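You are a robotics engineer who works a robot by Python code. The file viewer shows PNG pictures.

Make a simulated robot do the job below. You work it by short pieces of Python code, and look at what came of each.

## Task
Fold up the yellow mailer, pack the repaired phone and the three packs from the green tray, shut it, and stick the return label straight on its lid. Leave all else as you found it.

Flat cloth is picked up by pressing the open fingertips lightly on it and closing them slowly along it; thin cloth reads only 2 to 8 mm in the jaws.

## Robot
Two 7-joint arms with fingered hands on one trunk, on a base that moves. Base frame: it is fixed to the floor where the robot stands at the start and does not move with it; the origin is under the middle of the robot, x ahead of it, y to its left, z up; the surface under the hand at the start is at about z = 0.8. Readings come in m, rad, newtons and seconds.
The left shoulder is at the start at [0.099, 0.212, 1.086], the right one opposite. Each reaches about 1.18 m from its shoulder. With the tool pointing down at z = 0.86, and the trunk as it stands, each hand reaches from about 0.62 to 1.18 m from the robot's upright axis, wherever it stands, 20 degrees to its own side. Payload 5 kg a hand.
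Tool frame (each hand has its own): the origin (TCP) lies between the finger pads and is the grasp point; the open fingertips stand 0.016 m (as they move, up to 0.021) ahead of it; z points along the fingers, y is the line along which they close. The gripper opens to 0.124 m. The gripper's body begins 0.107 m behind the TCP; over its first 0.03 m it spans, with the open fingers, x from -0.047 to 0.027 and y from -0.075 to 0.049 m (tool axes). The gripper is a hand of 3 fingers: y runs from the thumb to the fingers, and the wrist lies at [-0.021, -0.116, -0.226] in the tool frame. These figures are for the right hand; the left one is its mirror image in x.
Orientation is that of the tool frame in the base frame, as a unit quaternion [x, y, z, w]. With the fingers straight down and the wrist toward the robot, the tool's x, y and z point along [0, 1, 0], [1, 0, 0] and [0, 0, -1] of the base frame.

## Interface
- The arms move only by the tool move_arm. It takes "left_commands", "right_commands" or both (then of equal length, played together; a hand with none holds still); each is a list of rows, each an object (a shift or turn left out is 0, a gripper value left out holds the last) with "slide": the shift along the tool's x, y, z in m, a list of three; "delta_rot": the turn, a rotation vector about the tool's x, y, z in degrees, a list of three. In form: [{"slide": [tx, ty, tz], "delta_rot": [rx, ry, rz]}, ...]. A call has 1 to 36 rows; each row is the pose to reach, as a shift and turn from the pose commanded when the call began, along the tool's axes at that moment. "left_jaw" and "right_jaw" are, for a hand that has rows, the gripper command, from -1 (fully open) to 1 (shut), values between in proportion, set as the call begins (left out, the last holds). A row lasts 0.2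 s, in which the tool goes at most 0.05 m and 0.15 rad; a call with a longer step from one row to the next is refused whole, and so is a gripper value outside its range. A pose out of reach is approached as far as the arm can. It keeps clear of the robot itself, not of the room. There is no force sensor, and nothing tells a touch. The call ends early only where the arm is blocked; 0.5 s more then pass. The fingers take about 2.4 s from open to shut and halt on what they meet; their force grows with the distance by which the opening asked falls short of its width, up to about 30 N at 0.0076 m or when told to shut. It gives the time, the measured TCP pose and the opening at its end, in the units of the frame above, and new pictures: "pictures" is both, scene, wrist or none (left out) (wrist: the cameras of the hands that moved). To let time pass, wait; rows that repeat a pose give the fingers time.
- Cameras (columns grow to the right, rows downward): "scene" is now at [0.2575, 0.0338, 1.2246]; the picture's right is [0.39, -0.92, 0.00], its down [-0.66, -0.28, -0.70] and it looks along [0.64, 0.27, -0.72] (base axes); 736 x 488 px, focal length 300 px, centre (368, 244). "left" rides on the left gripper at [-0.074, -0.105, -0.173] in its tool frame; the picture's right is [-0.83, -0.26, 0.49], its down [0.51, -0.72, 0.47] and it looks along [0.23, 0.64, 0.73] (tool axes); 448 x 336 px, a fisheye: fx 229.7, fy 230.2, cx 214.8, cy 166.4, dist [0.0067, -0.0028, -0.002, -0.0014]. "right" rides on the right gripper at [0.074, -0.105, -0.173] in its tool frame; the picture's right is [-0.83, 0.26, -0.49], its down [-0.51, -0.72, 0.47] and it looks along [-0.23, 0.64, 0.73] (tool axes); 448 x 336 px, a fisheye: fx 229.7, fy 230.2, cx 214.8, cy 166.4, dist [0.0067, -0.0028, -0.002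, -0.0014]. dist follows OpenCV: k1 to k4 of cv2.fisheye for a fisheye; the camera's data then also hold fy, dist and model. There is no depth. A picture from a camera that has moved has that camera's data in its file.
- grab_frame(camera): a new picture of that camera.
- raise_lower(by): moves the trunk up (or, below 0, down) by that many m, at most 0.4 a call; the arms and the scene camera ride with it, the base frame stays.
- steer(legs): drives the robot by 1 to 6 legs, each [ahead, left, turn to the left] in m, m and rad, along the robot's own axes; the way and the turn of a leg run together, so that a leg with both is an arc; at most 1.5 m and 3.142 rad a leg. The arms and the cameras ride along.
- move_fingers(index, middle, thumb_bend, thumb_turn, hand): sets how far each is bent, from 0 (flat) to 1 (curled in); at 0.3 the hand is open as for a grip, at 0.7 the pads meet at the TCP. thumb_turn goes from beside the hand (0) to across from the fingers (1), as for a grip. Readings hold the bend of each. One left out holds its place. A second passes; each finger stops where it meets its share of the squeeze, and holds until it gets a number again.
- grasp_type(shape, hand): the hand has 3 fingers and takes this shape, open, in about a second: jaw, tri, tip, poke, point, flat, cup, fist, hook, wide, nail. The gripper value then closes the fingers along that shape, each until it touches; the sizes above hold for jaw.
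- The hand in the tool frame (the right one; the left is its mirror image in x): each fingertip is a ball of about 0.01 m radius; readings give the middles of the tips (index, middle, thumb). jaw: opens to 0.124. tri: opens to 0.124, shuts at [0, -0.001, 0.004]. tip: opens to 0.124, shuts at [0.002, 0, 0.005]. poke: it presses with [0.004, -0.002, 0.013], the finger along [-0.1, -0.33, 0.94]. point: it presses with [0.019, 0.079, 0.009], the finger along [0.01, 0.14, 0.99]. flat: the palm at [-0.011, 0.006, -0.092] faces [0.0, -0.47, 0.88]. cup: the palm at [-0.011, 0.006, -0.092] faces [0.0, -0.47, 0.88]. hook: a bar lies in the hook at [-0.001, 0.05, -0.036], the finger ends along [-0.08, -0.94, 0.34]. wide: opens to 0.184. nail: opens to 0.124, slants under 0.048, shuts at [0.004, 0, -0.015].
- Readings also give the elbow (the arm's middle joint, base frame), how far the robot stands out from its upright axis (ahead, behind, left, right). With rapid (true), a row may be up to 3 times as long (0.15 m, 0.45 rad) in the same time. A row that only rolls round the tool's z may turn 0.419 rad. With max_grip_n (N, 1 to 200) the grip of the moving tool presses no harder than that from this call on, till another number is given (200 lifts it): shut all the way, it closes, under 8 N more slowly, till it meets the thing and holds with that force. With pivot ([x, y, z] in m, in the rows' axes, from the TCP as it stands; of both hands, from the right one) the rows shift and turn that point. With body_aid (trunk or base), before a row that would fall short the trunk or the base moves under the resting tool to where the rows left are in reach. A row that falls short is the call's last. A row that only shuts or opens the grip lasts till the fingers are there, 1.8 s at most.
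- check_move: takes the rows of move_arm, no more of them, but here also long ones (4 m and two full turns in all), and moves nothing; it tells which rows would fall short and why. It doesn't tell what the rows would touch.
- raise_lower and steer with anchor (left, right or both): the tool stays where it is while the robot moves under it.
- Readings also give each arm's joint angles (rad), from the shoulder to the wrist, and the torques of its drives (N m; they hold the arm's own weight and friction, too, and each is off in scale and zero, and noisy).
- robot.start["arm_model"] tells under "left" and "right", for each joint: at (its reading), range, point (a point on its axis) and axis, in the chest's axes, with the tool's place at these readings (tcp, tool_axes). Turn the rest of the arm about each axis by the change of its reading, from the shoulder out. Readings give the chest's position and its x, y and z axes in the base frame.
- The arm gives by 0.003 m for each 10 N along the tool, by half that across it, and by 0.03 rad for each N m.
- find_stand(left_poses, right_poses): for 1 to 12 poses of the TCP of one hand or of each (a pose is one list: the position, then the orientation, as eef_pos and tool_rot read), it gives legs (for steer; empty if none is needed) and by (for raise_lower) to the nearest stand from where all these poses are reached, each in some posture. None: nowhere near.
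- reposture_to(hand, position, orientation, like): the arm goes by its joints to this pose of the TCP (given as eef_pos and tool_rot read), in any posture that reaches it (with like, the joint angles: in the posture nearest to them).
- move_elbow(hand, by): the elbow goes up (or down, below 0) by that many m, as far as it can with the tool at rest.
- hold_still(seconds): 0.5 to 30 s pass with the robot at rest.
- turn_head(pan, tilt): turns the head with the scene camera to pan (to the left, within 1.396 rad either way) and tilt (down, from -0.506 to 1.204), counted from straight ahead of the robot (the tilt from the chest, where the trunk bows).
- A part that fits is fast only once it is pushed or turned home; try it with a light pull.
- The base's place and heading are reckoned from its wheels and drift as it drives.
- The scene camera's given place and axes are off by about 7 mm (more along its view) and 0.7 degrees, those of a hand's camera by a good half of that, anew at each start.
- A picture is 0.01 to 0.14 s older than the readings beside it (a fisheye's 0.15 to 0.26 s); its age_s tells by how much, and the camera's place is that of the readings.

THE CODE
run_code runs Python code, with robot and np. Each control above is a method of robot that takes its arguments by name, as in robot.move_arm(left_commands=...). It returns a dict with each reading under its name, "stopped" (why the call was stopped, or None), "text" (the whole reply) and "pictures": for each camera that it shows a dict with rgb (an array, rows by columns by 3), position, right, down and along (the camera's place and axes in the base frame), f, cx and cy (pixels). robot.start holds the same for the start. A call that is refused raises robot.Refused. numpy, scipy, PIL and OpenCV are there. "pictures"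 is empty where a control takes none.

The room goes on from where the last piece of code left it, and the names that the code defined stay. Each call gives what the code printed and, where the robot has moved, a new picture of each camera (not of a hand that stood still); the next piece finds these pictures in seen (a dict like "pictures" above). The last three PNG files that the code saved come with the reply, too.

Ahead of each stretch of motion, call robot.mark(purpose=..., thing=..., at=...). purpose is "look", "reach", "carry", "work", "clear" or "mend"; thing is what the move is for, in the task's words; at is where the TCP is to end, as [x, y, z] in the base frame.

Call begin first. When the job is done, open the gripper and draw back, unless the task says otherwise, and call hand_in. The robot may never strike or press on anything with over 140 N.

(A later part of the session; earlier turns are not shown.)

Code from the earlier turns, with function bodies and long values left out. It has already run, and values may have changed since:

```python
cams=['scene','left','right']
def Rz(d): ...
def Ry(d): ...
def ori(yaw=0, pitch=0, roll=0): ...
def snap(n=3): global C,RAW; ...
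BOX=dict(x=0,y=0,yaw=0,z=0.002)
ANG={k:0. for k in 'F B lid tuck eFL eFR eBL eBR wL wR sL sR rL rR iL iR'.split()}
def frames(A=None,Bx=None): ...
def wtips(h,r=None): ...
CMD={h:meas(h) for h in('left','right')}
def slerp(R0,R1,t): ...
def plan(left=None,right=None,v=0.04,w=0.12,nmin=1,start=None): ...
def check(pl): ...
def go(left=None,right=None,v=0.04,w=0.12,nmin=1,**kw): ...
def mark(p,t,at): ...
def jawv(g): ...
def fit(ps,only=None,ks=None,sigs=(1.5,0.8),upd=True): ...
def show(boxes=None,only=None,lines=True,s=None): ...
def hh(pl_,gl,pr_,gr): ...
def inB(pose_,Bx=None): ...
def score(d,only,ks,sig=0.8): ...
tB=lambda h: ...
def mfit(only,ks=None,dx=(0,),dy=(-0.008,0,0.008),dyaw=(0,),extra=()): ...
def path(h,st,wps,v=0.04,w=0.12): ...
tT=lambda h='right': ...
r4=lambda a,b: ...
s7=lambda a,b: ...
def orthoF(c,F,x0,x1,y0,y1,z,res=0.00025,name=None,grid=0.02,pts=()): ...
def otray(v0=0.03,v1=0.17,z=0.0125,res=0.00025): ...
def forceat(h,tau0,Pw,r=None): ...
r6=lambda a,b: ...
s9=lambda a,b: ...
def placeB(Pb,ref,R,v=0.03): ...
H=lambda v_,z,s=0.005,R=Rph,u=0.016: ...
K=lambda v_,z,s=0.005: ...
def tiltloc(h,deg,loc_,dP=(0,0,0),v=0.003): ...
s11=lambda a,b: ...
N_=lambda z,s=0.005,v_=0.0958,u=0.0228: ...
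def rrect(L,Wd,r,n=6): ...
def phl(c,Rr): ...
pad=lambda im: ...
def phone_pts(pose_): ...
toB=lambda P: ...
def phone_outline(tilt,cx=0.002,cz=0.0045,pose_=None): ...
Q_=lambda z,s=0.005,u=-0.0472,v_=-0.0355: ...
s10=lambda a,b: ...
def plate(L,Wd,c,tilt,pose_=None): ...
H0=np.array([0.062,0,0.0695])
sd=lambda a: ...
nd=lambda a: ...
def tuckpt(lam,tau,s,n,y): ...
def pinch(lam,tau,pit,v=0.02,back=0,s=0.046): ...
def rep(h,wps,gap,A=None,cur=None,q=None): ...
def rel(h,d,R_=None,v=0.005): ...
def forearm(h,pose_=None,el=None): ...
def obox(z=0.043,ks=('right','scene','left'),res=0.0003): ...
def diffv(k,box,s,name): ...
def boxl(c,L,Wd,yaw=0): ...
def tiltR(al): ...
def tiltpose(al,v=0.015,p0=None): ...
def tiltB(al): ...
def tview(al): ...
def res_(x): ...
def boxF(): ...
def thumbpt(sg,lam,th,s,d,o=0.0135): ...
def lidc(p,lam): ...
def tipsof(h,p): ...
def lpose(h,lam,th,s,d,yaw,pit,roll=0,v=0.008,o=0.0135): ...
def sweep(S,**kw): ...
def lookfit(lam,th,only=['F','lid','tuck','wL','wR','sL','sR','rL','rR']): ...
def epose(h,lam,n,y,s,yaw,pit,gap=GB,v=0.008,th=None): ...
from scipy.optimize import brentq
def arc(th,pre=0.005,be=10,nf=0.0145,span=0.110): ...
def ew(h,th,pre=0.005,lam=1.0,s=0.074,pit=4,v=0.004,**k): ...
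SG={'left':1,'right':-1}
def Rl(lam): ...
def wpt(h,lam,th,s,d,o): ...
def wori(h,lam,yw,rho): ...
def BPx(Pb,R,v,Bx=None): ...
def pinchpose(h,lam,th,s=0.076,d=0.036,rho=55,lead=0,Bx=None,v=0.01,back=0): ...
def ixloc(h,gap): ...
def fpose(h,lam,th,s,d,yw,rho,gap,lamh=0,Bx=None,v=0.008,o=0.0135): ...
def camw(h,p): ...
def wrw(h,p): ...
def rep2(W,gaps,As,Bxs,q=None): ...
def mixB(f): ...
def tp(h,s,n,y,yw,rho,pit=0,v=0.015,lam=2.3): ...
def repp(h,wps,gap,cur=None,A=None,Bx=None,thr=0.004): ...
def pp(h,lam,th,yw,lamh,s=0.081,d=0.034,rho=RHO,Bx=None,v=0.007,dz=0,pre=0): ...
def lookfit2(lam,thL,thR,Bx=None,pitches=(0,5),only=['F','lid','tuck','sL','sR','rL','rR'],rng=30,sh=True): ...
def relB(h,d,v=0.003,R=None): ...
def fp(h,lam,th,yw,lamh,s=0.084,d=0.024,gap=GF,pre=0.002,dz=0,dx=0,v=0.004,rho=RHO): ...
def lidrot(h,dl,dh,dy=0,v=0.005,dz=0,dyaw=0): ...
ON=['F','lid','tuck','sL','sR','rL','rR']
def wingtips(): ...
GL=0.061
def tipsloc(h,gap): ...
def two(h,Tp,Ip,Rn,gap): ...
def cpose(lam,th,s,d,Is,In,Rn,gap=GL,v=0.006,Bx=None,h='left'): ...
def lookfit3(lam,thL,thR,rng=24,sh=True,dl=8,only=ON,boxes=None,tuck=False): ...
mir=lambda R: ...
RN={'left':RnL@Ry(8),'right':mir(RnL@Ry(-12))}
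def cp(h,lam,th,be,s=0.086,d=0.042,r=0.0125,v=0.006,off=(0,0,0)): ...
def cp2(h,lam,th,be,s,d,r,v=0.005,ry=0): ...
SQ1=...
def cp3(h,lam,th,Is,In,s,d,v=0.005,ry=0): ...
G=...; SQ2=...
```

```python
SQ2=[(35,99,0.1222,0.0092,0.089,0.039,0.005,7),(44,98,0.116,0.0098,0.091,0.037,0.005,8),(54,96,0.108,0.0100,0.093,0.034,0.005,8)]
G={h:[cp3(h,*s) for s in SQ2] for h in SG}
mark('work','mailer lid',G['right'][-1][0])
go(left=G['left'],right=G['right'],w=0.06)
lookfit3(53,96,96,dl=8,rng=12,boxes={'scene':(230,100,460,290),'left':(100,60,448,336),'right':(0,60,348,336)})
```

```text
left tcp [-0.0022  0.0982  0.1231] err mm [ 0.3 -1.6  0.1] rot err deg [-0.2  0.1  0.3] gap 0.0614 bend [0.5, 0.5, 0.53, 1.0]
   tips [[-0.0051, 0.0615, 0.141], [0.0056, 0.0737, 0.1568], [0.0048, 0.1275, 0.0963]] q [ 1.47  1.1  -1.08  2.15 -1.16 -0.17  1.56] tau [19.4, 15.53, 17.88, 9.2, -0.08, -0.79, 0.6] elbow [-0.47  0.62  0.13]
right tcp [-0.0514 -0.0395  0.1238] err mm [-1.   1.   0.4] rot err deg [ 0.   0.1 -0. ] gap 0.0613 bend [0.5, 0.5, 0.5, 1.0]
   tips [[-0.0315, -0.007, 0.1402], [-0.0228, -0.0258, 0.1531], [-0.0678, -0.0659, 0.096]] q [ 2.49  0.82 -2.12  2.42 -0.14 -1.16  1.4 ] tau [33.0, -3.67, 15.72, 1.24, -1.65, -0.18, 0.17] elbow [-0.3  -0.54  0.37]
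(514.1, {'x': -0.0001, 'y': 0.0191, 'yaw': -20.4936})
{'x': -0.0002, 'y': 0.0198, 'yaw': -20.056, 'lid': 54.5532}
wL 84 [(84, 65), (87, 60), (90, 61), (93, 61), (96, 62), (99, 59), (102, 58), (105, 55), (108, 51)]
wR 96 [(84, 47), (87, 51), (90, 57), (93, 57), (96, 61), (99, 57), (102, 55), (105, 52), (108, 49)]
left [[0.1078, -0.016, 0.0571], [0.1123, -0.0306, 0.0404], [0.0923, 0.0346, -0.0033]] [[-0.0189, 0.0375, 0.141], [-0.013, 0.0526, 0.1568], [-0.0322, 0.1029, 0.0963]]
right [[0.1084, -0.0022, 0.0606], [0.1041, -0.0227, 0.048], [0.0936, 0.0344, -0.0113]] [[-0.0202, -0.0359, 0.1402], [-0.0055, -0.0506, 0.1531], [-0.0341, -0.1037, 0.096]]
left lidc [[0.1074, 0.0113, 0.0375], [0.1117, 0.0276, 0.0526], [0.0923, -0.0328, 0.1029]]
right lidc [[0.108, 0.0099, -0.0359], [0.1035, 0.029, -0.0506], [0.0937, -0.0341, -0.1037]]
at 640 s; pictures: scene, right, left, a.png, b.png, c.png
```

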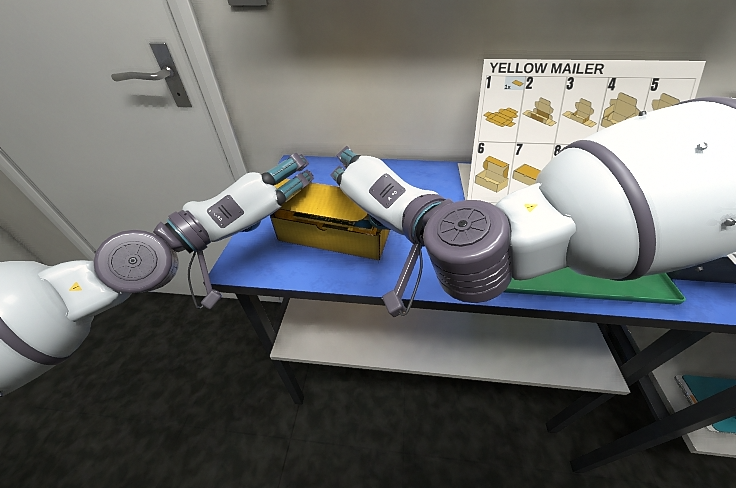

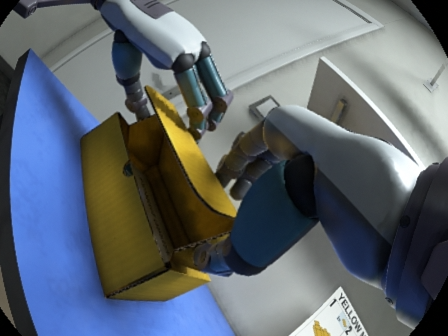

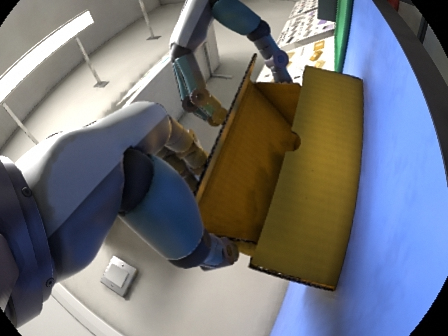

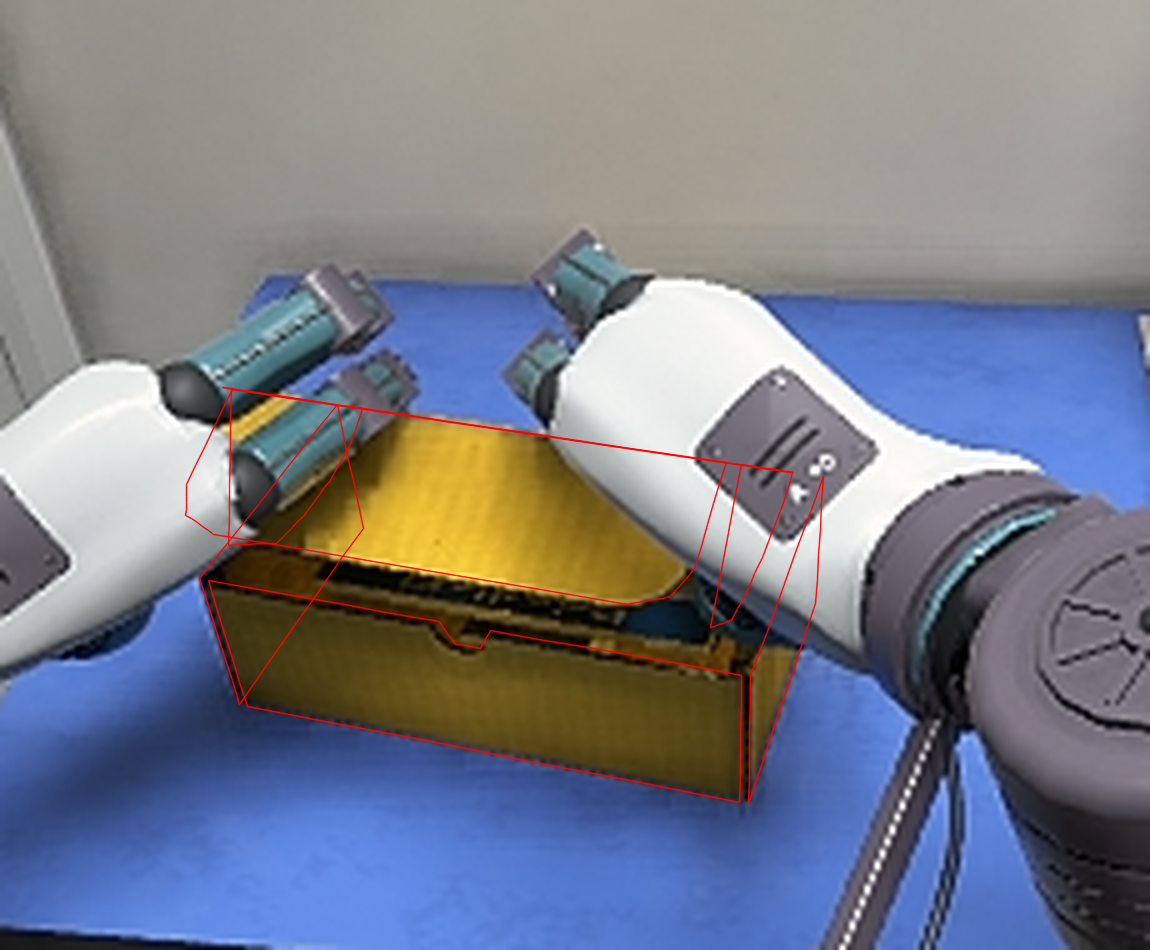

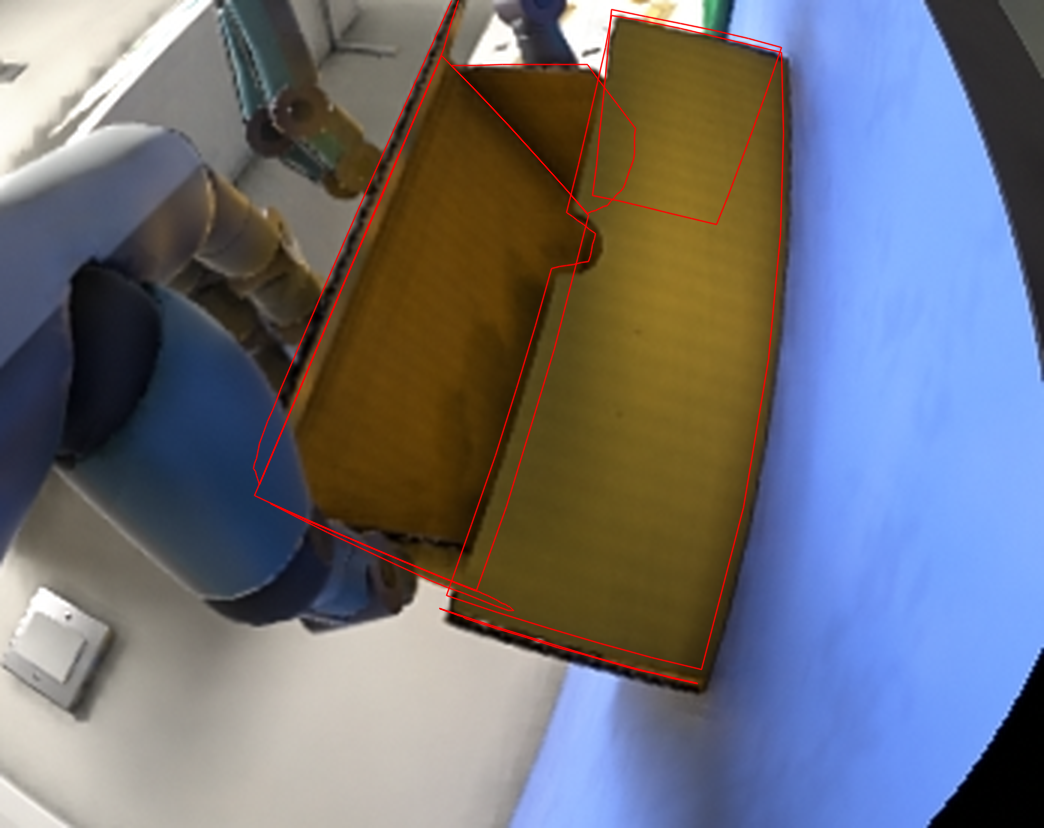

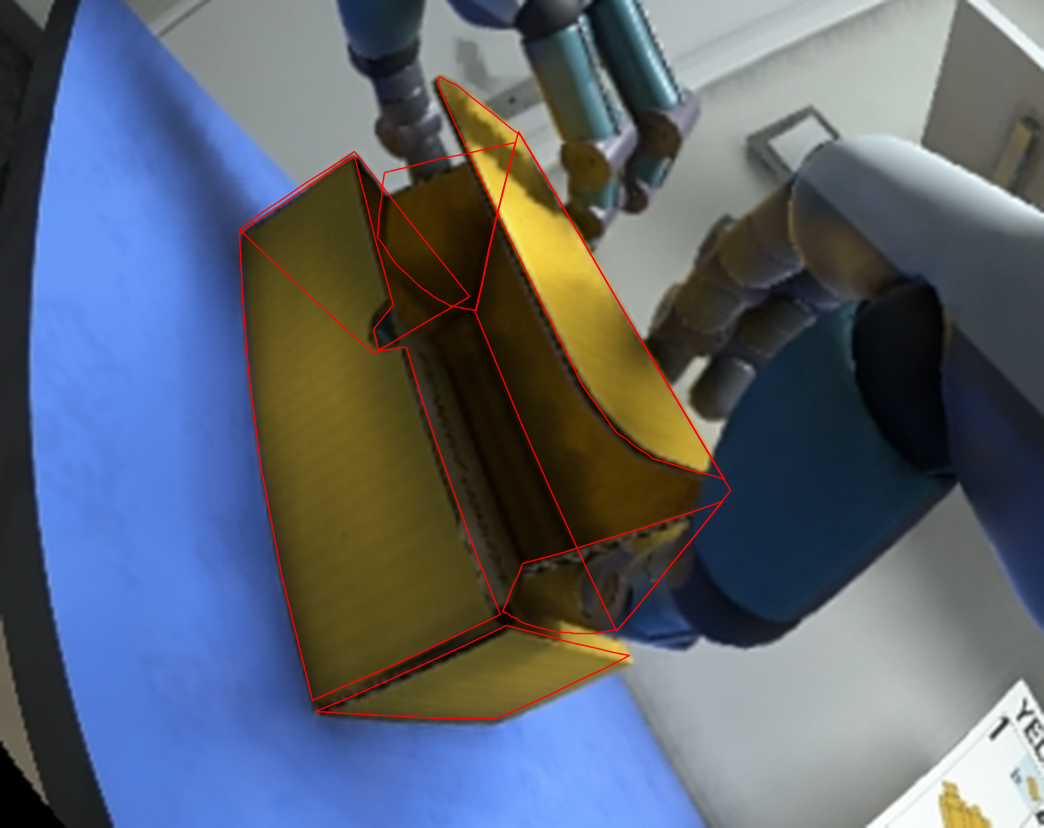

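```python
BOX.update(x=0.0,y=0.020,yaw=-20.05); ANG.update(lid=54.5,wL=92,wR=92,tuck=55)
LA=55.
def onlid(h,lam,s,y,R,o=0.0118,v=0.008,gap=GL):
    L=tipsloc(h,gap); n=nd(lam); P=H0+s*sd(lam)+o*n+[0,y,0]-R@L[0]
    m=(P+R@L[1]-H0)@n
    if m<o: P=P+(o-m)*n
    return BPx(P,R,v)
def tk(lam,tau,st,y=0.012,hd=-10,rho=0,o=0.0122,ol=0.0118,v=0.005,h='left',gap=GL):
    L=tipsloc(h,gap); Tp=tuckpt(lam,tau,st,o,y)
    def f(p):
        R=ori(hd,p,-SG[h]*rho); P=Tp-R@L[2]; return min((P+R@L[i]-H0)@nd(lam) for i in(0,1))-ol
    p=brentq(f,-40,70); R=ori(hd,p,-SG[h]*rho); return BPx(Tp-R@L[2],R,v)
Pl,Rl0=inB(CMD['left']); Pr,Rr0=inB(CMD['right'])
K0=tk(LA,55,0.043,o=0.017,v=0.008); RK0=inB(K0[:2])[1]
Ra=slerp(Rl0,ori(-72,-8,-22),0.35); Rb=ori(-72,-6,-22); Rc=ori(-42,-14,-10)
LP=[onlid('left',LA,0.104,0.058,Ra),onlid('left',LA,0.098,0.058,Rb),onlid('left',LA,0.088,0.03,Rc),K0]
for p in LP:
    P,R=inB(p[:2]); print(P.round(3),[(P+R@t).round(3).tolist() for t in tipsloc('left',GL)])
repp('left',LP,GL,thr=0.003)
RS=ori(84,8,0); RS=Ry(14)@RS
LR=tipsloc('right',GL)
def stop_pose(back,y=0.025,z=0.048,v=0.012): return BPx(np.array([0.0755+back,y,z])-RS@LR[0],RS,v)
RP=[BPx(Pr+[0.01,-0.024,0.022],slerp(Rr0,RS,0.15),0.01),BPx([0.06,-0.10,0.115],slerp(Rr0,RS,0.65),0.018),stop_pose(0.018,-0.01,0.075,0.018),stop_pose(0.003)]
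for p in RP:
    P,R=inB(p[:2]); print(P.round(3),[(P+R@t).round(3).tolist() for t in LR])
repp('right',RP,GL,thr=0.004)
KS=[(LA,55,0.043),(LA,75,0.041),(LA,95,0.039),(LA,113,0.037),(60,111,0.036),(65,106,0.035),(69,101,0.034)]
W={'left':[tk(*k) for k in KS],'right':[RP[-1]]*len(KS)}
rep2(W,[GL]*len(KS),[dict(lid=k[0],tuck=k[1]) for k in KS],[None]*len(KS))
for k,p in zip(KS,W['left']):
    P,R=inB(p[:2]); print(k,'tip',tuckpt(k[0],k[1],0.06,0.003,0).round(4),'ix',lidc(P+R@tipsloc('left',GL)[0],k[0]),'th',(P+R@tipsloc('left',GL)[2]).round(3))
```

```text
[-0.029  0.097  0.13 ] [[-0.016, 0.058, 0.139], [0.0, 0.072, 0.151], [-0.043, 0.131, 0.111]]
[-0.015  0.099  0.141] [[-0.012, 0.058, 0.135], [0.01, 0.066, 0.126], [-0.029, 0.138, 0.142]]
[-0.026  0.063  0.143] [[-0.003, 0.03, 0.13], [0.012, 0.049, 0.126], [-0.057, 0.09, 0.149]]
[-0.04   0.005  0.138] [[-0.003, -0.011, 0.129], [0.002, 0.014, 0.129], [-0.081, 0.012, 0.139]]
    [ 0.0584 -0.0894  0.0779] 0.0001 ['ix3-lid(out) -2', 'ix3-tuck(out) 1', 'th3-wL(out) 0']
    [ 0.0596 -0.0893  0.0816] 0.0001 ['ix3-lid(out) -1', 'ix3-tuck(out) 2']
    [ 0.0609 -0.0892  0.0854] 0.0001 ['ix3-lid(out) -1']
    [ 0.0621 -0.0891  0.0892] 0.0001 ['ix3-lid(out) -2']
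    [ 0.0633 -0.0891  0.0929] 0.0001 ['ix3-lid(out) -2']
    [ 0.0646 -0.089   0.0967] 0.0 ['ix3-lid(out) -2']
left [ 2.69  1.03 -2.22  2.02 -0.48  0.15  1.59] [-0.41  0.6   0.39] fa 0.269 po 0.377
    [ 0.0655 -0.0876  0.0969] 0.0001 ['ix3-lid(out) -2']
    [ 0.0664 -0.0862  0.0971] 0.0001 ['ix3-lid(out) -2']
    [ 0.0673 -0.0848  0.0974] 0.0001 ['ix3-lid(out) -2']
    [ 0.0682 -0.0834  0.0976] 0.0001 ['ix3-lid(out) -2']
    [ 0.0691 -0.082   0.0978] 0.0001 ['ix3-lid(out) -2']
    [ 0.07   -0.0806  0.098 ] 0.0001 ['ix3-lid(out) -2']
    [ 0.0709 -0.0793  0.0983] 0.0001 ['ix3-lid(out) -2']
    [ 0.0718 -0.0779  0.0985] 0.0001 ['ix3-lid(out) -2']
    [ 0.0728 -0.0765  0.0987] 0.0001 ['ix3-lid(out) -2']
    [ 0.0737 -0.0751  0.0989] 0.0001 ['ix3-lid(out) -2']
    [ 0.0746 -0.0737  0.0992] 0.0001 ['ix3-lid(out) -2']
left [ 2.72  0.43 -2.4   1.26 -0.24  1.33  1.98] [-0.26  0.38  0.48] fa 0.354 po 0.344
    [ 0.0749 -0.0755  0.0931] 0.0 ['ix3-lid(out) -2']
    [ 0.0753 -0.0774  0.087 ] 0.0 ['ix3-lid(out) -2']
    [ 0.0757 -0.0792  0.0809] 0.0 ['ix3-lid(out) -2']
    [ 0.076  -0.081   0.0748] 0.0 ['ix3-lid(out) -2']
    [ 0.0764 -0.0829  0.0687] 0.0001 ['ix3-lid(out) -2', 'th3-tuck(out) 2']
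    [ 0.0767 -0.0847  0.0626] 0.0092 ['ix3-lid(out) -2', 'th3-tuck(out) 2']
left [ 2.94  0.42 -2.54  1.6  -0.39  0.83  2.51] [-0.31  0.38  0.56] fa 0.383 po 0.331
    [ 0.0762 -0.0865  0.0554] 0.019 ['ix3-lid(out) -2', 'th3-tuck(out) 2']
    [ 0.0757 -0.0884  0.0481] 0.0285 ['ix3-lid(out) -2', 'th3-tuck(out) 2']
    [ 0.0752 -0.0902  0.0409] 0.0379 ['ix3-lid(out) -2', 'th3-tuck(out) 2']
    [ 0.0747 -0.0921  0.0337] 0.0469 ['ix3-lid(out) -2', 'th3-tuck(out) 2']
    [ 0.0742 -0.0939  0.0265] 0.0558 ['ix3-lid(out) -2', 'th3-tuck(out) 2']
    [ 0.0737 -0.0958  0.0192] 0.068 ['ix3-lid(out) -2', 'th3-tuck(out) 1']
    [ 0.0732 -0.0976  0.012 ] 0.0831 ['ix3-lid(out) -2', 'th3-tuck(out) 1']
    [ 0.0727 -0.0994  0.0048] 0.0997 ['ix3-lid(out) -2', 'th3-tuck(out) 0']
left [ 2.94  0.44 -2.54  1.75 -0.57  0.47  2.97] [-0.31  0.39  0.56] fa 0.374 po 0.307
[-0.017 -0.098  0.145] [[-0.01, -0.06, 0.16], [0.009, -0.072, 0.17], [-0.025, -0.13, 0.12]]
[ 0.06  -0.1    0.115] [[0.062, -0.059, 0.121], [0.086, -0.065, 0.123], [0.051, -0.138, 0.1]]
[ 0.097 -0.051  0.073] [[0.094, -0.01, 0.075], [0.117, -0.013, 0.069], [0.091, -0.092, 0.065]]
[ 0.082 -0.016  0.046] [[0.079, 0.025, 0.048], [0.102, 0.022, 0.042], [0.076, -0.057, 0.038]]
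    [ 0.0628 -0.0837 -0.0801] 0.0 ['ix3-lid(out) 3', 'th3-wR(out) 1']
right [ 2.64  0.93 -2.14  2.4   0.09 -0.87  1.34] [-0.35 -0.58  0.4 ] fa 0.261 po 0.246
right [ 2.81  0.82 -2.34  1.94  1.83 -0.23 -0.03] [-0.35 -0.55  0.46] fa 0.3 po 0.178
    [ 0.0197  0.0212 -0.0709] 0.0001 ['th3-B(out) 2', 'th3-sR(out) 2']
right [ 2.41  0.69 -1.93  1.49  2.36 -0.77 -0.56] [-0.26 -0.5   0.36] fa 0.273 po 0.09
    [-0.0174  0.0235 -0.0252] 0.0002 ['th3-B(out) 3']
    [-0.024   0.0195 -0.0165] 0.0002 ['th3-B(out) -0']
right [ 2.39  0.64 -1.94  1.49  2.34 -0.7  -0.53] [-0.24 -0.47  0.35] fa 0.246 po 0.105
-- 0 {'lid': 55.0, 'tuck': 55} hh ('md2', 'palm', 0.049) wrists 0.364 cams 0.220
   l [ 2.68  0.71 -1.98  2.    1.44 -0.92  0.84] 0.0001 [-0.31  0.49  0.45] fa 0.368 po 0.306 ['ix3-lid(out) -1', 'th3-tuck(out) -4']
   r [ 2.71  0.41 -2.53  1.49  0.11  0.57  1.99] 0.0001 [-0.24 -0.39  0.48] fa 0.246 po 0.105 ['th3-B(out) -0']
-- 1 {'lid': 55.0, 'tuck': 75} hh ('md2', 'palm', 0.048) wrists 0.377 cams 0.227
   l [ 2.66  0.75 -1.99  2.07  1.25 -0.84  0.96] 0.0 [-0.32  0.51  0.44] fa 0.345 po 0.304 ['ix3-lid(out) -1', 'th3-tuck(out) -3']
   r [ 2.71  0.41 -2.53  1.49  0.11  0.57  1.99] 0.0001 [-0.24 -0.39  0.48] fa 0.246 po 0.105 ['th3-B(out) -0']
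-- 2 {'lid': 55.0, 'tuck': 95} hh ('md2', 'palm', 0.04) wrists 0.376 cams 0.223
   l [ 2.63  0.76 -1.99  2.08  1.15 -0.81  1.02] 0.0001 [-0.32  0.51  0.43] fa 0.329 po 0.298 ['ix3-lid(out) -1', 'th3-tuck(out) -3']
   r [ 2.71  0.41 -2.53  1.49  0.11  0.57  1.99] 0.0001 [-0.24 -0.39  0.48] fa 0.246 po 0.105 ['th3-B(out) -0']
-- 3 {'lid': 55.0, 'tuck': 113} hh ('md2', 'palm', 0.028) wrists 0.364 cams 0.210
   l [ 2.62  0.73 -1.99  2.04  1.17 -0.8   1.  ] 0.0 [-0.31  0.5   0.43] fa 0.325 po 0.29 ['ix3-lid(out) -1', 'th3-tuck(out) -2']
   r [ 2.71  0.41 -2.53  1.49  0.11  0.57  1.99] 0.0001 [-0.24 -0.39  0.48] fa 0.246 po 0.105 ['th3-B(out) -0']
-- 4 {'lid': 60, 'tuck': 111} hh ('md2', 'palm', 0.034) wrists 0.377 cams 0.221
   l [ 2.6   0.77 -1.99  2.09  1.03 -0.78  1.09] 0.0002 [-0.32  0.52  0.41] fa 0.309 po 0.293 ['ix3-lid(out) -1', 'th3-tuck(out) -2']
   r [ 2.71  0.41 -2.53  1.49  0.11  0.57  1.99] 0.0001 [-0.24 -0.39  0.48] fa 0.246 po 0.105 ['th3-B(out) -0']
-- 5 {'lid': 65, 'tuck': 106} hh ('md2', 'palm', 0.042) wrists 0.392 cams 0.234
   l [ 2.56  0.81 -1.98  2.14  0.88 -0.77  1.17] 0.0002 [-0.32  0.53  0.4 ] fa 0.293 po 0.296 ['th3-F(in) 3', 'ix3-lid(out) -1', 'th3-tuck(out) -2']
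   r [ 2.71  0.41 -2.53  1.49  0.11  0.57  1.99] 0.0001 [-0.24 -0.39  0.48] fa 0.246 po 0.105 ['th3-B(out) -0']
-- 6 {'lid': 69, 'tuck': 101} hh ('md2', 'palm', 0.048) wrists 0.402 cams 0.243
   l [ 2.53  0.83 -1.96  2.17  0.78 -0.77  1.23] 0.0001 [-0.33  0.54  0.38] fa 0.281 po 0.299 ['th3-F(out) -2', 'ix3-lid(out) -1', 'th3-tuck(out) -2']
   r [ 2.71  0.41 -2.53  1.49  0.11  0.57  1.99] 0.0001 [-0.24 -0.39  0.48] fa 0.246 po 0.105 ['th3-B(out) -0']
(55.0, 55, 0.043) tip [-0.0925  0.      0.1198] ix [ 0.0847  0.0118 -0.0106] th [-0.08   0.012  0.134]
(55.0, 75, 0.041) tip [-0.083   0.      0.1012] ix [ 0.078   0.0118 -0.0106] th [-0.074  0.012  0.12 ]
(55.0, 95, 0.039) tip [-0.0677  0.      0.087 ] ix [ 0.0671  0.0118 -0.0105] th [-0.065  0.012  0.11 ]
(55.0, 113, 0.037) tip [-0.0505  0.      0.0794] ix [ 0.0542  0.0118 -0.0106] th [-0.055  0.012  0.104]
(60, 111, 0.036) tip [-0.053  0.     0.07 ] ix [ 0.0552  0.0118 -0.0105] th [-0.058  0.012  0.095]
(65, 106, 0.035) tip [-0.0577  0.      0.0608] ix [ 0.058   0.0118 -0.0103] th [-0.063  0.012  0.087]
(69, 101, 0.034) tip [-0.062   0.      0.0534] ix [ 0.0603  0.0118 -0.0101] th [-0.067  0.012  0.081]
at 640 s; pictures: none, as the robot has not moved
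```

```python
def tk2(lam,tau,st,si,y=-0.022,hd=12,rho=0,o=0.0122,ol=0.0118,v=0.005,h='right',gap=None):
    Tp=tuckpt(lam,tau,st,o,y)
    def mk(x):
        L=tipsloc(h,x[1] if gap is None else gap); R=ori(hd,x[0],-SG[h]*rho); P=Tp-R@L[2]; return P,R,L
    def f(x):
        P,R,L=mk(x); return [(min((P+R@L[i]-H0)@nd(lam) for i in(0,1))-ol)*1e3,((P+R@L[0]-H0)@sd(lam)-si)*1e3 if gap is None else x[1]-gap]
    from scipy.optimize import least_squares
    x=least_squares(f,[10,0.06],x_scale=[10,0.01]).x; P,R,L=mk(x); return BPx(P,R,v),float(x[1]),float(x[0])
KS=[(LA,55,0.044,0.072),(LA,76,0.042,0.072),(LA,96,0.040,0.073),(LA,114,0.038,0.074),(60,112,0.037,0.076),(64,108,0.036,0.078),(67,105,0.035,0.08)]
KK=[tk2(*k) for k in KS]; print([(round(g,4),round(p)) for _,g,p in KK])
K0,g0,p0=tk2(LA,55,0.044,0.072,o=0.019,ol=0.017,v=0.012)
RK0=inB(K0[:2])[1]
RP=[BPx(Pr+[0.004,-0.026,0.024],slerp(Rr0,RK0,0.12),0.010),BPx([-0.026,-0.09,0.166],slerp(Rr0,RK0,0.5),0.015),BPx(inB(K0[:2])[0]+[0,-0.012,0.016],slerp(Rr0,RK0,0.9),0.015),K0]
for p in RP:
    P,R=inB(p[:2]); print(P.round(3),[(P+R@t).round(3).tolist() for t in tipsloc('right',g0)])
repp('right',RP,g0,thr=0.004)
LP=[relB('left',[0.002,0.026,-0.0012],0.004)]
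print('hh path',min(hh(LP[0][:2],GL,x,g0)[2] for x in path('right',CMD['right'],RP,v=0.01,w=0.1)))
LO=(LP[0][0]+Rz(BOX['yaw'])@[-0.01,0.07,0.045],LP[0][1],0.02)
W={'left':[LP[0]]+[LO]*6,'right':[k[0] for k in KK]}
rep2(W,[k[1] for k in KK],[dict(lid=k[0],tuck=k[1]) for k in KS],[None]*len(KS))
check(plan(LP,RP))
```

```text
[(0.0741, -7), (0.0673, 2), (0.0576, 10), (0.0474, 17), (0.0464, 22), (0.0463, 25), (0.0456, 27)]
[-0.023 -0.1    0.147] [[-0.006, -0.057, 0.169], [0.01, -0.073, 0.179], [-0.039, -0.137, 0.116]]
[-0.026 -0.09   0.166] [[0.009, -0.055, 0.177], [0.022, -0.075, 0.181], [-0.063, -0.118, 0.146]]
[-0.033 -0.023  0.153] [[0.012, -0.001, 0.146], [0.019, -0.025, 0.146], [-0.082, -0.038, 0.151]]
[-0.033 -0.011  0.137] [[0.013, 0.007, 0.125], [0.018, -0.017, 0.125], [-0.083, -0.022, 0.14]]
right [ 2.58  0.86 -2.08  2.44  0.1  -1.16  1.4 ] [-0.33 -0.56  0.39] fa 0.263 po 0.252
right [ 2.67  0.73 -1.94  2.32  0.75 -1.29  1.49] [-0.3  -0.51  0.45] fa 0.344 po 0.268
right [ 2.62  0.53 -1.83  2.    1.27 -1.38  1.59] [-0.25 -0.43  0.45] fa 0.383 po 0.294
    [ 0.0709 -0.0924 -0.0114] 0.0 ['ix3-lid(out) 3', 'th3-tuck(out) 2']
right [ 2.59  0.49 -1.82  1.93  1.35 -1.4   1.61] [-0.24 -0.41  0.44] fa 0.377 po 0.293
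hh path 0.049
-- 0 {'lid': 55.0, 'tuck': 55} hh ('ix3', 'ix2', 0.045) wrists 0.379 cams 0.295
   l [ 1.21  1.03 -0.74  2.11 -1.4   0.02  1.74] 0.0002 [-0.49  0.6   0.08] fa 0.146 po 0.38 ['ix3-lid(out) 3', 'ix3-tuck(out) 4']
   r [ 2.52  0.51 -1.75  1.94  1.29 -1.46  1.61] 0.0 [-0.23 -0.42  0.41] fa 0.37 po 0.292 ['ix3-lid(out) -1', 'th3-tuck(out) -4']
-- 1 {'lid': 55.0, 'tuck': 76} hh ('ix3', 'palm', 0.102) wrists 0.394 cams 0.270
   l [ 1.04  0.97 -0.36  2.06 -1.2   0.29  1.56] 0.0001 [-0.52  0.59  0.04] fa 0.187 po 0.455 []
   r [ 2.53  0.51 -1.8   2.03  1.12 -1.46  1.73] 0.0001 [-0.23 -0.42  0.42] fa 0.346 po 0.293 ['ix3-lid(out) -1', 'th3-tuck(out) -3']
-- 2 {'lid': 55.0, 'tuck': 96} hh ('ix3', 'palm', 0.106) wrists 0.383 cams 0.252
   l [ 1.04  0.97 -0.36  2.06 -1.2   0.29  1.56] 0.0001 [-0.52  0.59  0.04] fa 0.187 po 0.458 []
   r [ 2.54  0.5  -1.85  2.1   0.95 -1.49  1.83] 0.0001 [-0.23 -0.41  0.42] fa 0.321 po 0.292 ['ix3-lid(out) -1', 'th3-tuck(out) -3']
-- 3 {'lid': 55.0, 'tuck': 114} hh ('ix2', 'palm', 0.11) wrists 0.376 cams 0.239
   l [ 1.04  0.97 -0.36  2.06 -1.2   0.29  1.56] 0.0001 [-0.52  0.59  0.04] fa 0.187 po 0.459 []
   r [ 2.54  0.49 -1.9   2.15  0.81 -1.54  1.91] 0.0001 [-0.23 -0.41  0.42] fa 0.3 po 0.291 ['ix3-lid(out) -1', 'th3-tuck(out) -2']
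-- 4 {'lid': 60, 'tuck': 112} hh ('ix2', 'palm', 0.109) wrists 0.370 cams 0.226
   l [ 1.04  0.97 -0.36  2.06 -1.2   0.29  1.56] 0.0001 [-0.52  0.59  0.04] fa 0.187 po 0.459 []
   r [ 2.53  0.47 -1.93  2.18  0.71 -1.59  1.97] 0.0 [-0.22 -0.4   0.42] fa 0.283 po 0.294 ['ix3-lid(out) -1', 'th3-tuck(out) -2']
-- 5 {'lid': 64, 'tuck': 108} hh ('ix2', 'palm', 0.109) wrists 0.366 cams 0.219
   l [ 1.04  0.97 -0.36  2.06 -1.2   0.29  1.56] 0.0001 [-0.52  0.59  0.04] fa 0.187 po 0.459 []
   r [ 2.52  0.45 -1.95  2.21  0.65 -1.62  2.01] 0.0 [-0.22 -0.39  0.41] fa 0.272 po 0.296 ['th3-F(in) 4', 'ix3-lid(out) -1', 'th3-tuck(out) -2']
-- 6 {'lid': 67, 'tuck': 105} hh ('ix2', 'palm', 0.11) wrists 0.364 cams 0.214
   l [ 1.04  0.97 -0.36  2.06 -1.2   0.29  1.56] 0.0001 [-0.52  0.59  0.04] fa 0.187 po 0.459 []
   r [ 2.51  0.44 -1.97  2.22  0.61 -1.65  2.04] 0.0 [-0.22 -0.39  0.41] fa 0.264 po 0.298 ['th3-F(out) -1', 'ix3-lid(out) -1', 'th3-tuck(out) -2']
every row is in reach
left fingertips at the last pose, as now bent (base frame): [[0.619, 0.612, 0.94], [0.624, 0.628, 0.956], [0.601, 0.677, 0.894]]
right fingertips at the last pose, as now bent (base frame): [[0.642, 0.555, 0.927], [0.648, 0.531, 0.927], [0.566, 0.525, 0.939]]
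at 640 s; pictures: scene
```

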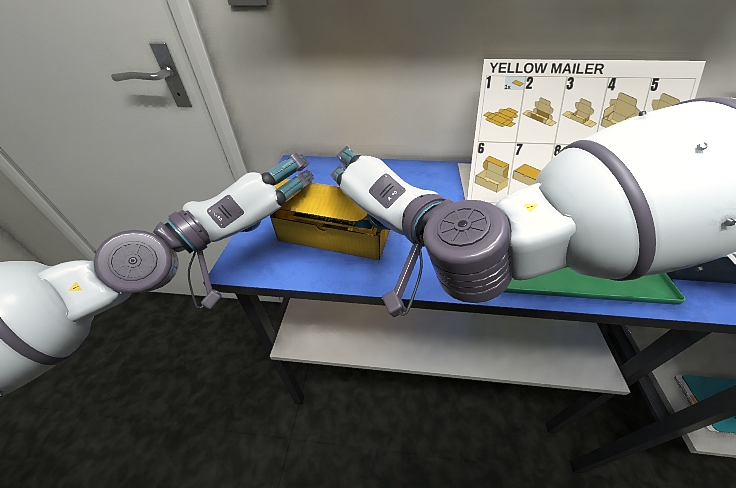

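```python
LP=[relB('left',[0.0,0.024,-0.0015],0.004)]
mark('reach','mailer tuck flap',K0[0])
ok=go(left=LP,right=RP[:1],w=0.1,rj=jawv(g0),quiet=True)
if ok: go(right=RP[1:],w=0.13)
def lookT(lam,tau,dl=6,dt=14,sh=True,boxes=None):
    snap(3); BOX.update(pitch=0,z=0.003,roll=0); ANG.update(lid=lam,tuck=tau,wL=91,wR=91)
    print(mfit(['F','sL','sR','rL','rR'],None,dx=(0,-0.008,0.008),dy=(0,))[0])
    r=[(round(float(score({'lid':l,'tuck':t},['lid','tuck','wL','wR'],cams,0.8)),1),float(l),float(t)) for l in np.arange(lam-dl,lam+dl+.1,1.5) for t in np.arange(tau-dt,tau+dt+.1,3.)]; r.sort(reverse=True); print(r[:4]); ANG.update(lid=r[0][1],tuck=r[0][2])
    print(fit(['x','y','yaw','lid','tuck'],ON+['wL','wR'],None,sigs=(1.2,0.8)))
    T=frames(); print('tip',tuckpt(ANG['lid'],ANG['tuck'],0.06,0.003,0).round(4))
    for h in SG:
        q=(wtips(h)[2]-T['tuck'][:3,3])@T['tuck'][:3,:3]; print(h,'lidc',[lidc(t,ANG['lid']).tolist() for t in tB(h)[:2]],'thumb on tuck',(q-[0.2465,0,0]).round(4),tB(h)[2])
    if sh: show(boxes=boxes or {'scene':(240,130,440,290),'left':(100,20,448,336),'right':(0,60,348,336)},only=['lid','tuck','F','wL','wR','sL','sR'])
lookT(54,55)
```

```text
right tcp [-0.0337  0.0224  0.1375] err mm [1.3 1.7 0.9] rot err deg [-0.1  0.  -0.1] gap 0.0772 bend [0.44, 0.44, 0.46, 0.99]
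   tips [[0.0161, 0.0239, 0.1264], [0.0114, -0.0005, 0.1256], [-0.084, 0.0299, 0.1422]] q [ 2.52  0.5  -1.75  1.93  1.32 -1.46  1.6 ] tau [40.81, 0.83, 18.38, -4.12, -0.95, 0.08, -0.06] elbow [-0.23 -0.41  0.42]
(467.2, {'x': 0.0011, 'y': 0.0208, 'yaw': -19.3631})
[(441.5, 55.5, 56.0), (440.7, 57.0, 53.0), (435.0, 57.0, 50.0), (434.7, 55.5, 59.0)]
{'x': 0.0013, 'y': 0.0219, 'yaw': -19.8337, 'lid': 55.993, 'tuck': 55.7926}
tip [-0.0931  0.      0.1163]
left lidc [[0.1044, 0.0129, 0.0621], [0.109, 0.03, 0.0771]] thumb on tuck [0.0122 0.1277 0.0401] [-0.032   0.1277  0.095 ]
right lidc [[0.0722, 0.0199, 0.0069], [0.0686, 0.0214, -0.0176]] thumb on tuck [ 0.0426 -0.0214 -0.0224] [-0.083  -0.0214  0.1422]
at 645 s; pictures: scene, right, left, a.png, b.png, c.png
```

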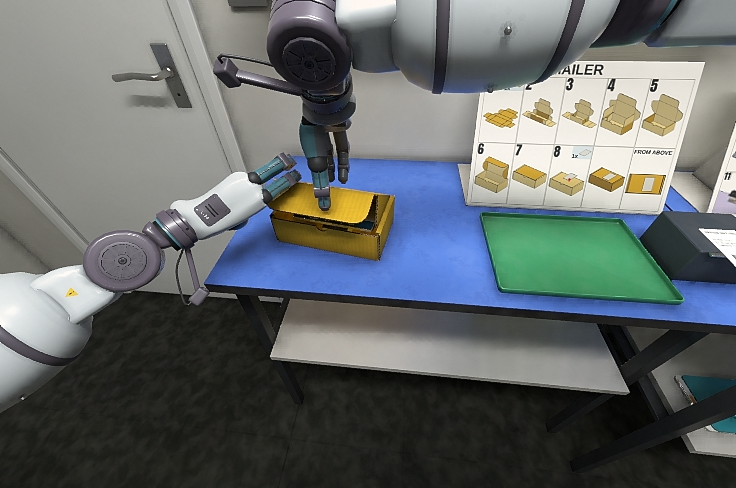

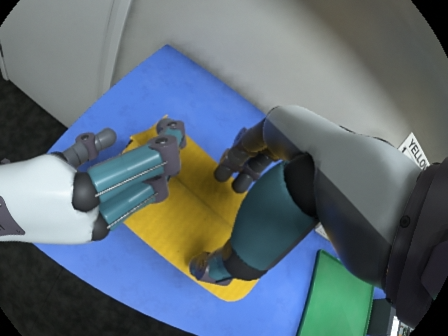

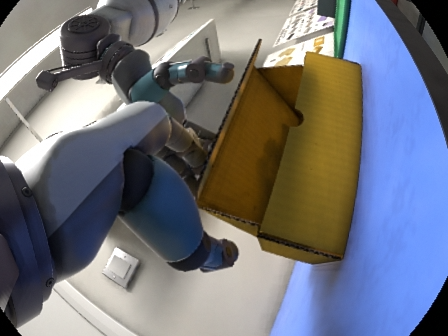

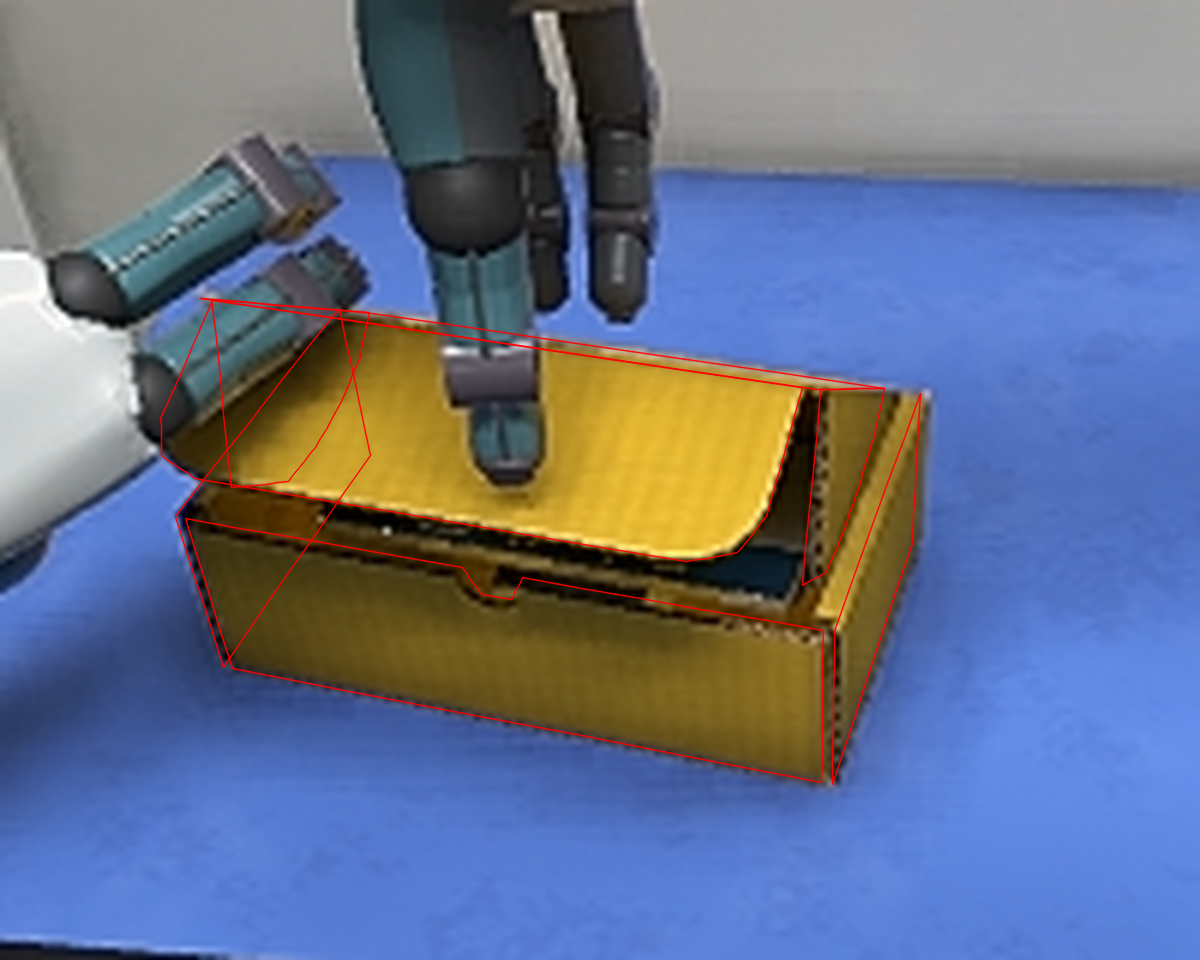

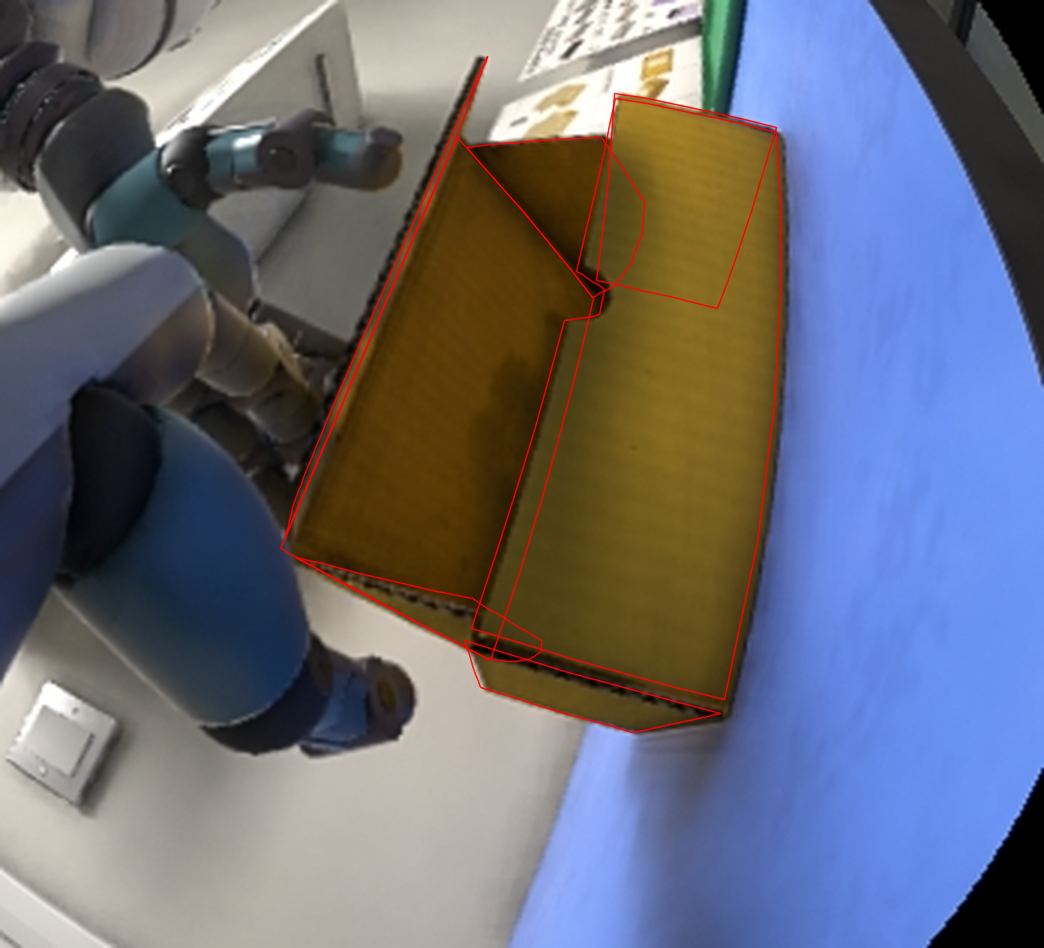

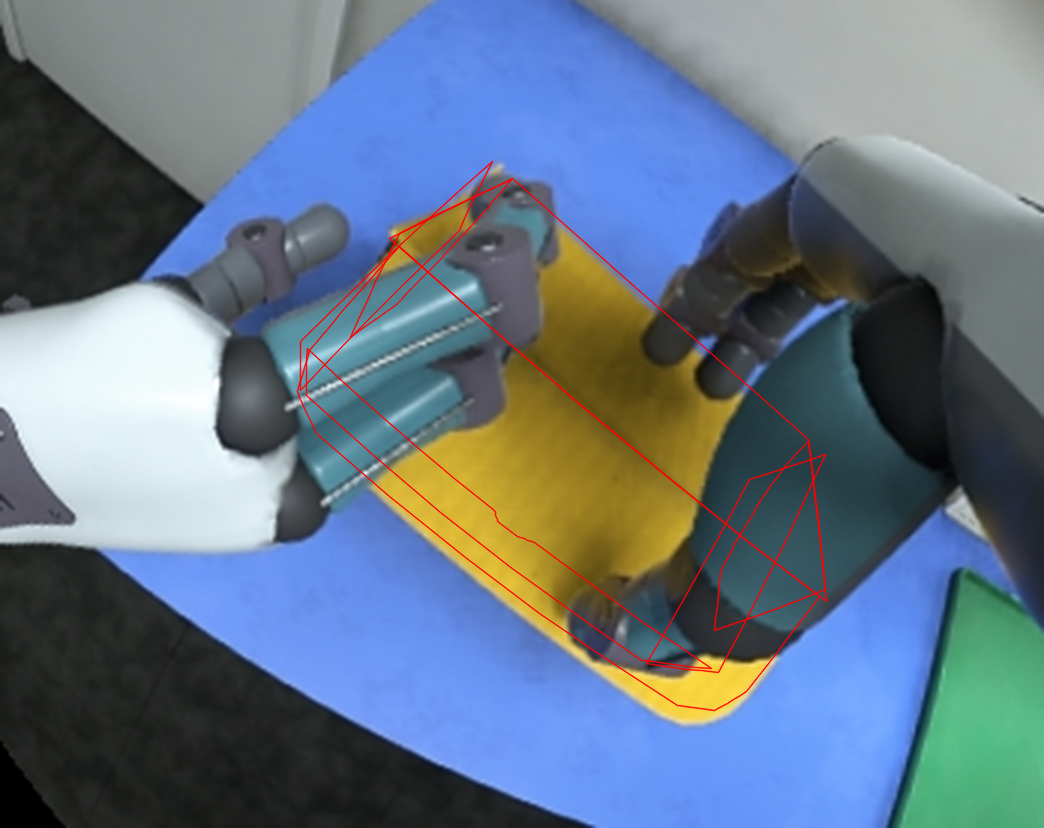

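```python
BOX.update(x=0.001,y=0.0212,yaw=-19.9)
Kc=tk2(55.5,58,0.044,0.072,gap=g0,v=0.004)[0]
KS=[(55,77,0.042,0.072),(54.5,96,0.040,0.073)]
KK=[tk2(*k) for k in KS]
mark('work','mailer tuck flap',KK[-1][0][0])
ok=go(right=[Kc],quiet=True)
if ok: ok=go(left=[relB('left',[0,0.016,0.020],0.007)],right=[KK[0][0]],w=0.05,rj=jawv(KK[0][1]),quiet=True)
if ok: go(right=[KK[1][0]],w=0.05,rj=jawv(KK[1][1]))
lookT(56,94)
```

```text
right tcp [-0.0299  0.018   0.1227] err mm [-0.7  0.7  2.9] rot err deg [-0.   0.1  0.2] gap 0.0528 bend [0.53, 0.53, 0.53, 1.0]
   tips [[0.0062, 0.021, 0.1234], [0.0045, -0.0028, 0.1243], [-0.0652, 0.0223, 0.1128]] q [ 2.53  0.5  -1.84  2.09  0.96 -1.49  1.82] tau [37.68, 0.87, 15.15, -4.01, -1.12, -0.3, -0.12] elbow [-0.23 -0.41  0.42]
(495.4, {'x': 0.0, 'y': 0.0206, 'yaw': -19.4551})
[(493.3, 54.5, 95.0), (491.4, 54.5, 86.0), (488.0, 54.5, 89.0), (484.5, 54.5, 83.0)]
{'x': 0.0008, 'y': 0.0222, 'yaw': -20.0765, 'lid': 54.9758, 'tuck': 93.2877}
tip [-0.0692  0.      0.0881]
left lidc [[0.116, 0.0257, 0.075], [0.121, 0.0427, 0.0901]] thumb on tuck [0.0205 0.1407 0.0141] [-0.033   0.1407  0.1136]
right lidc [[0.0772, 0.0117, 0.0007], [0.0723, 0.0162, -0.0222]] thumb on tuck [ 0.0368 -0.0225 -0.01  ] [-0.0621 -0.0225  0.1128]
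at 648 s; pictures: scene, right, left, a.png, b.png, c.png
```

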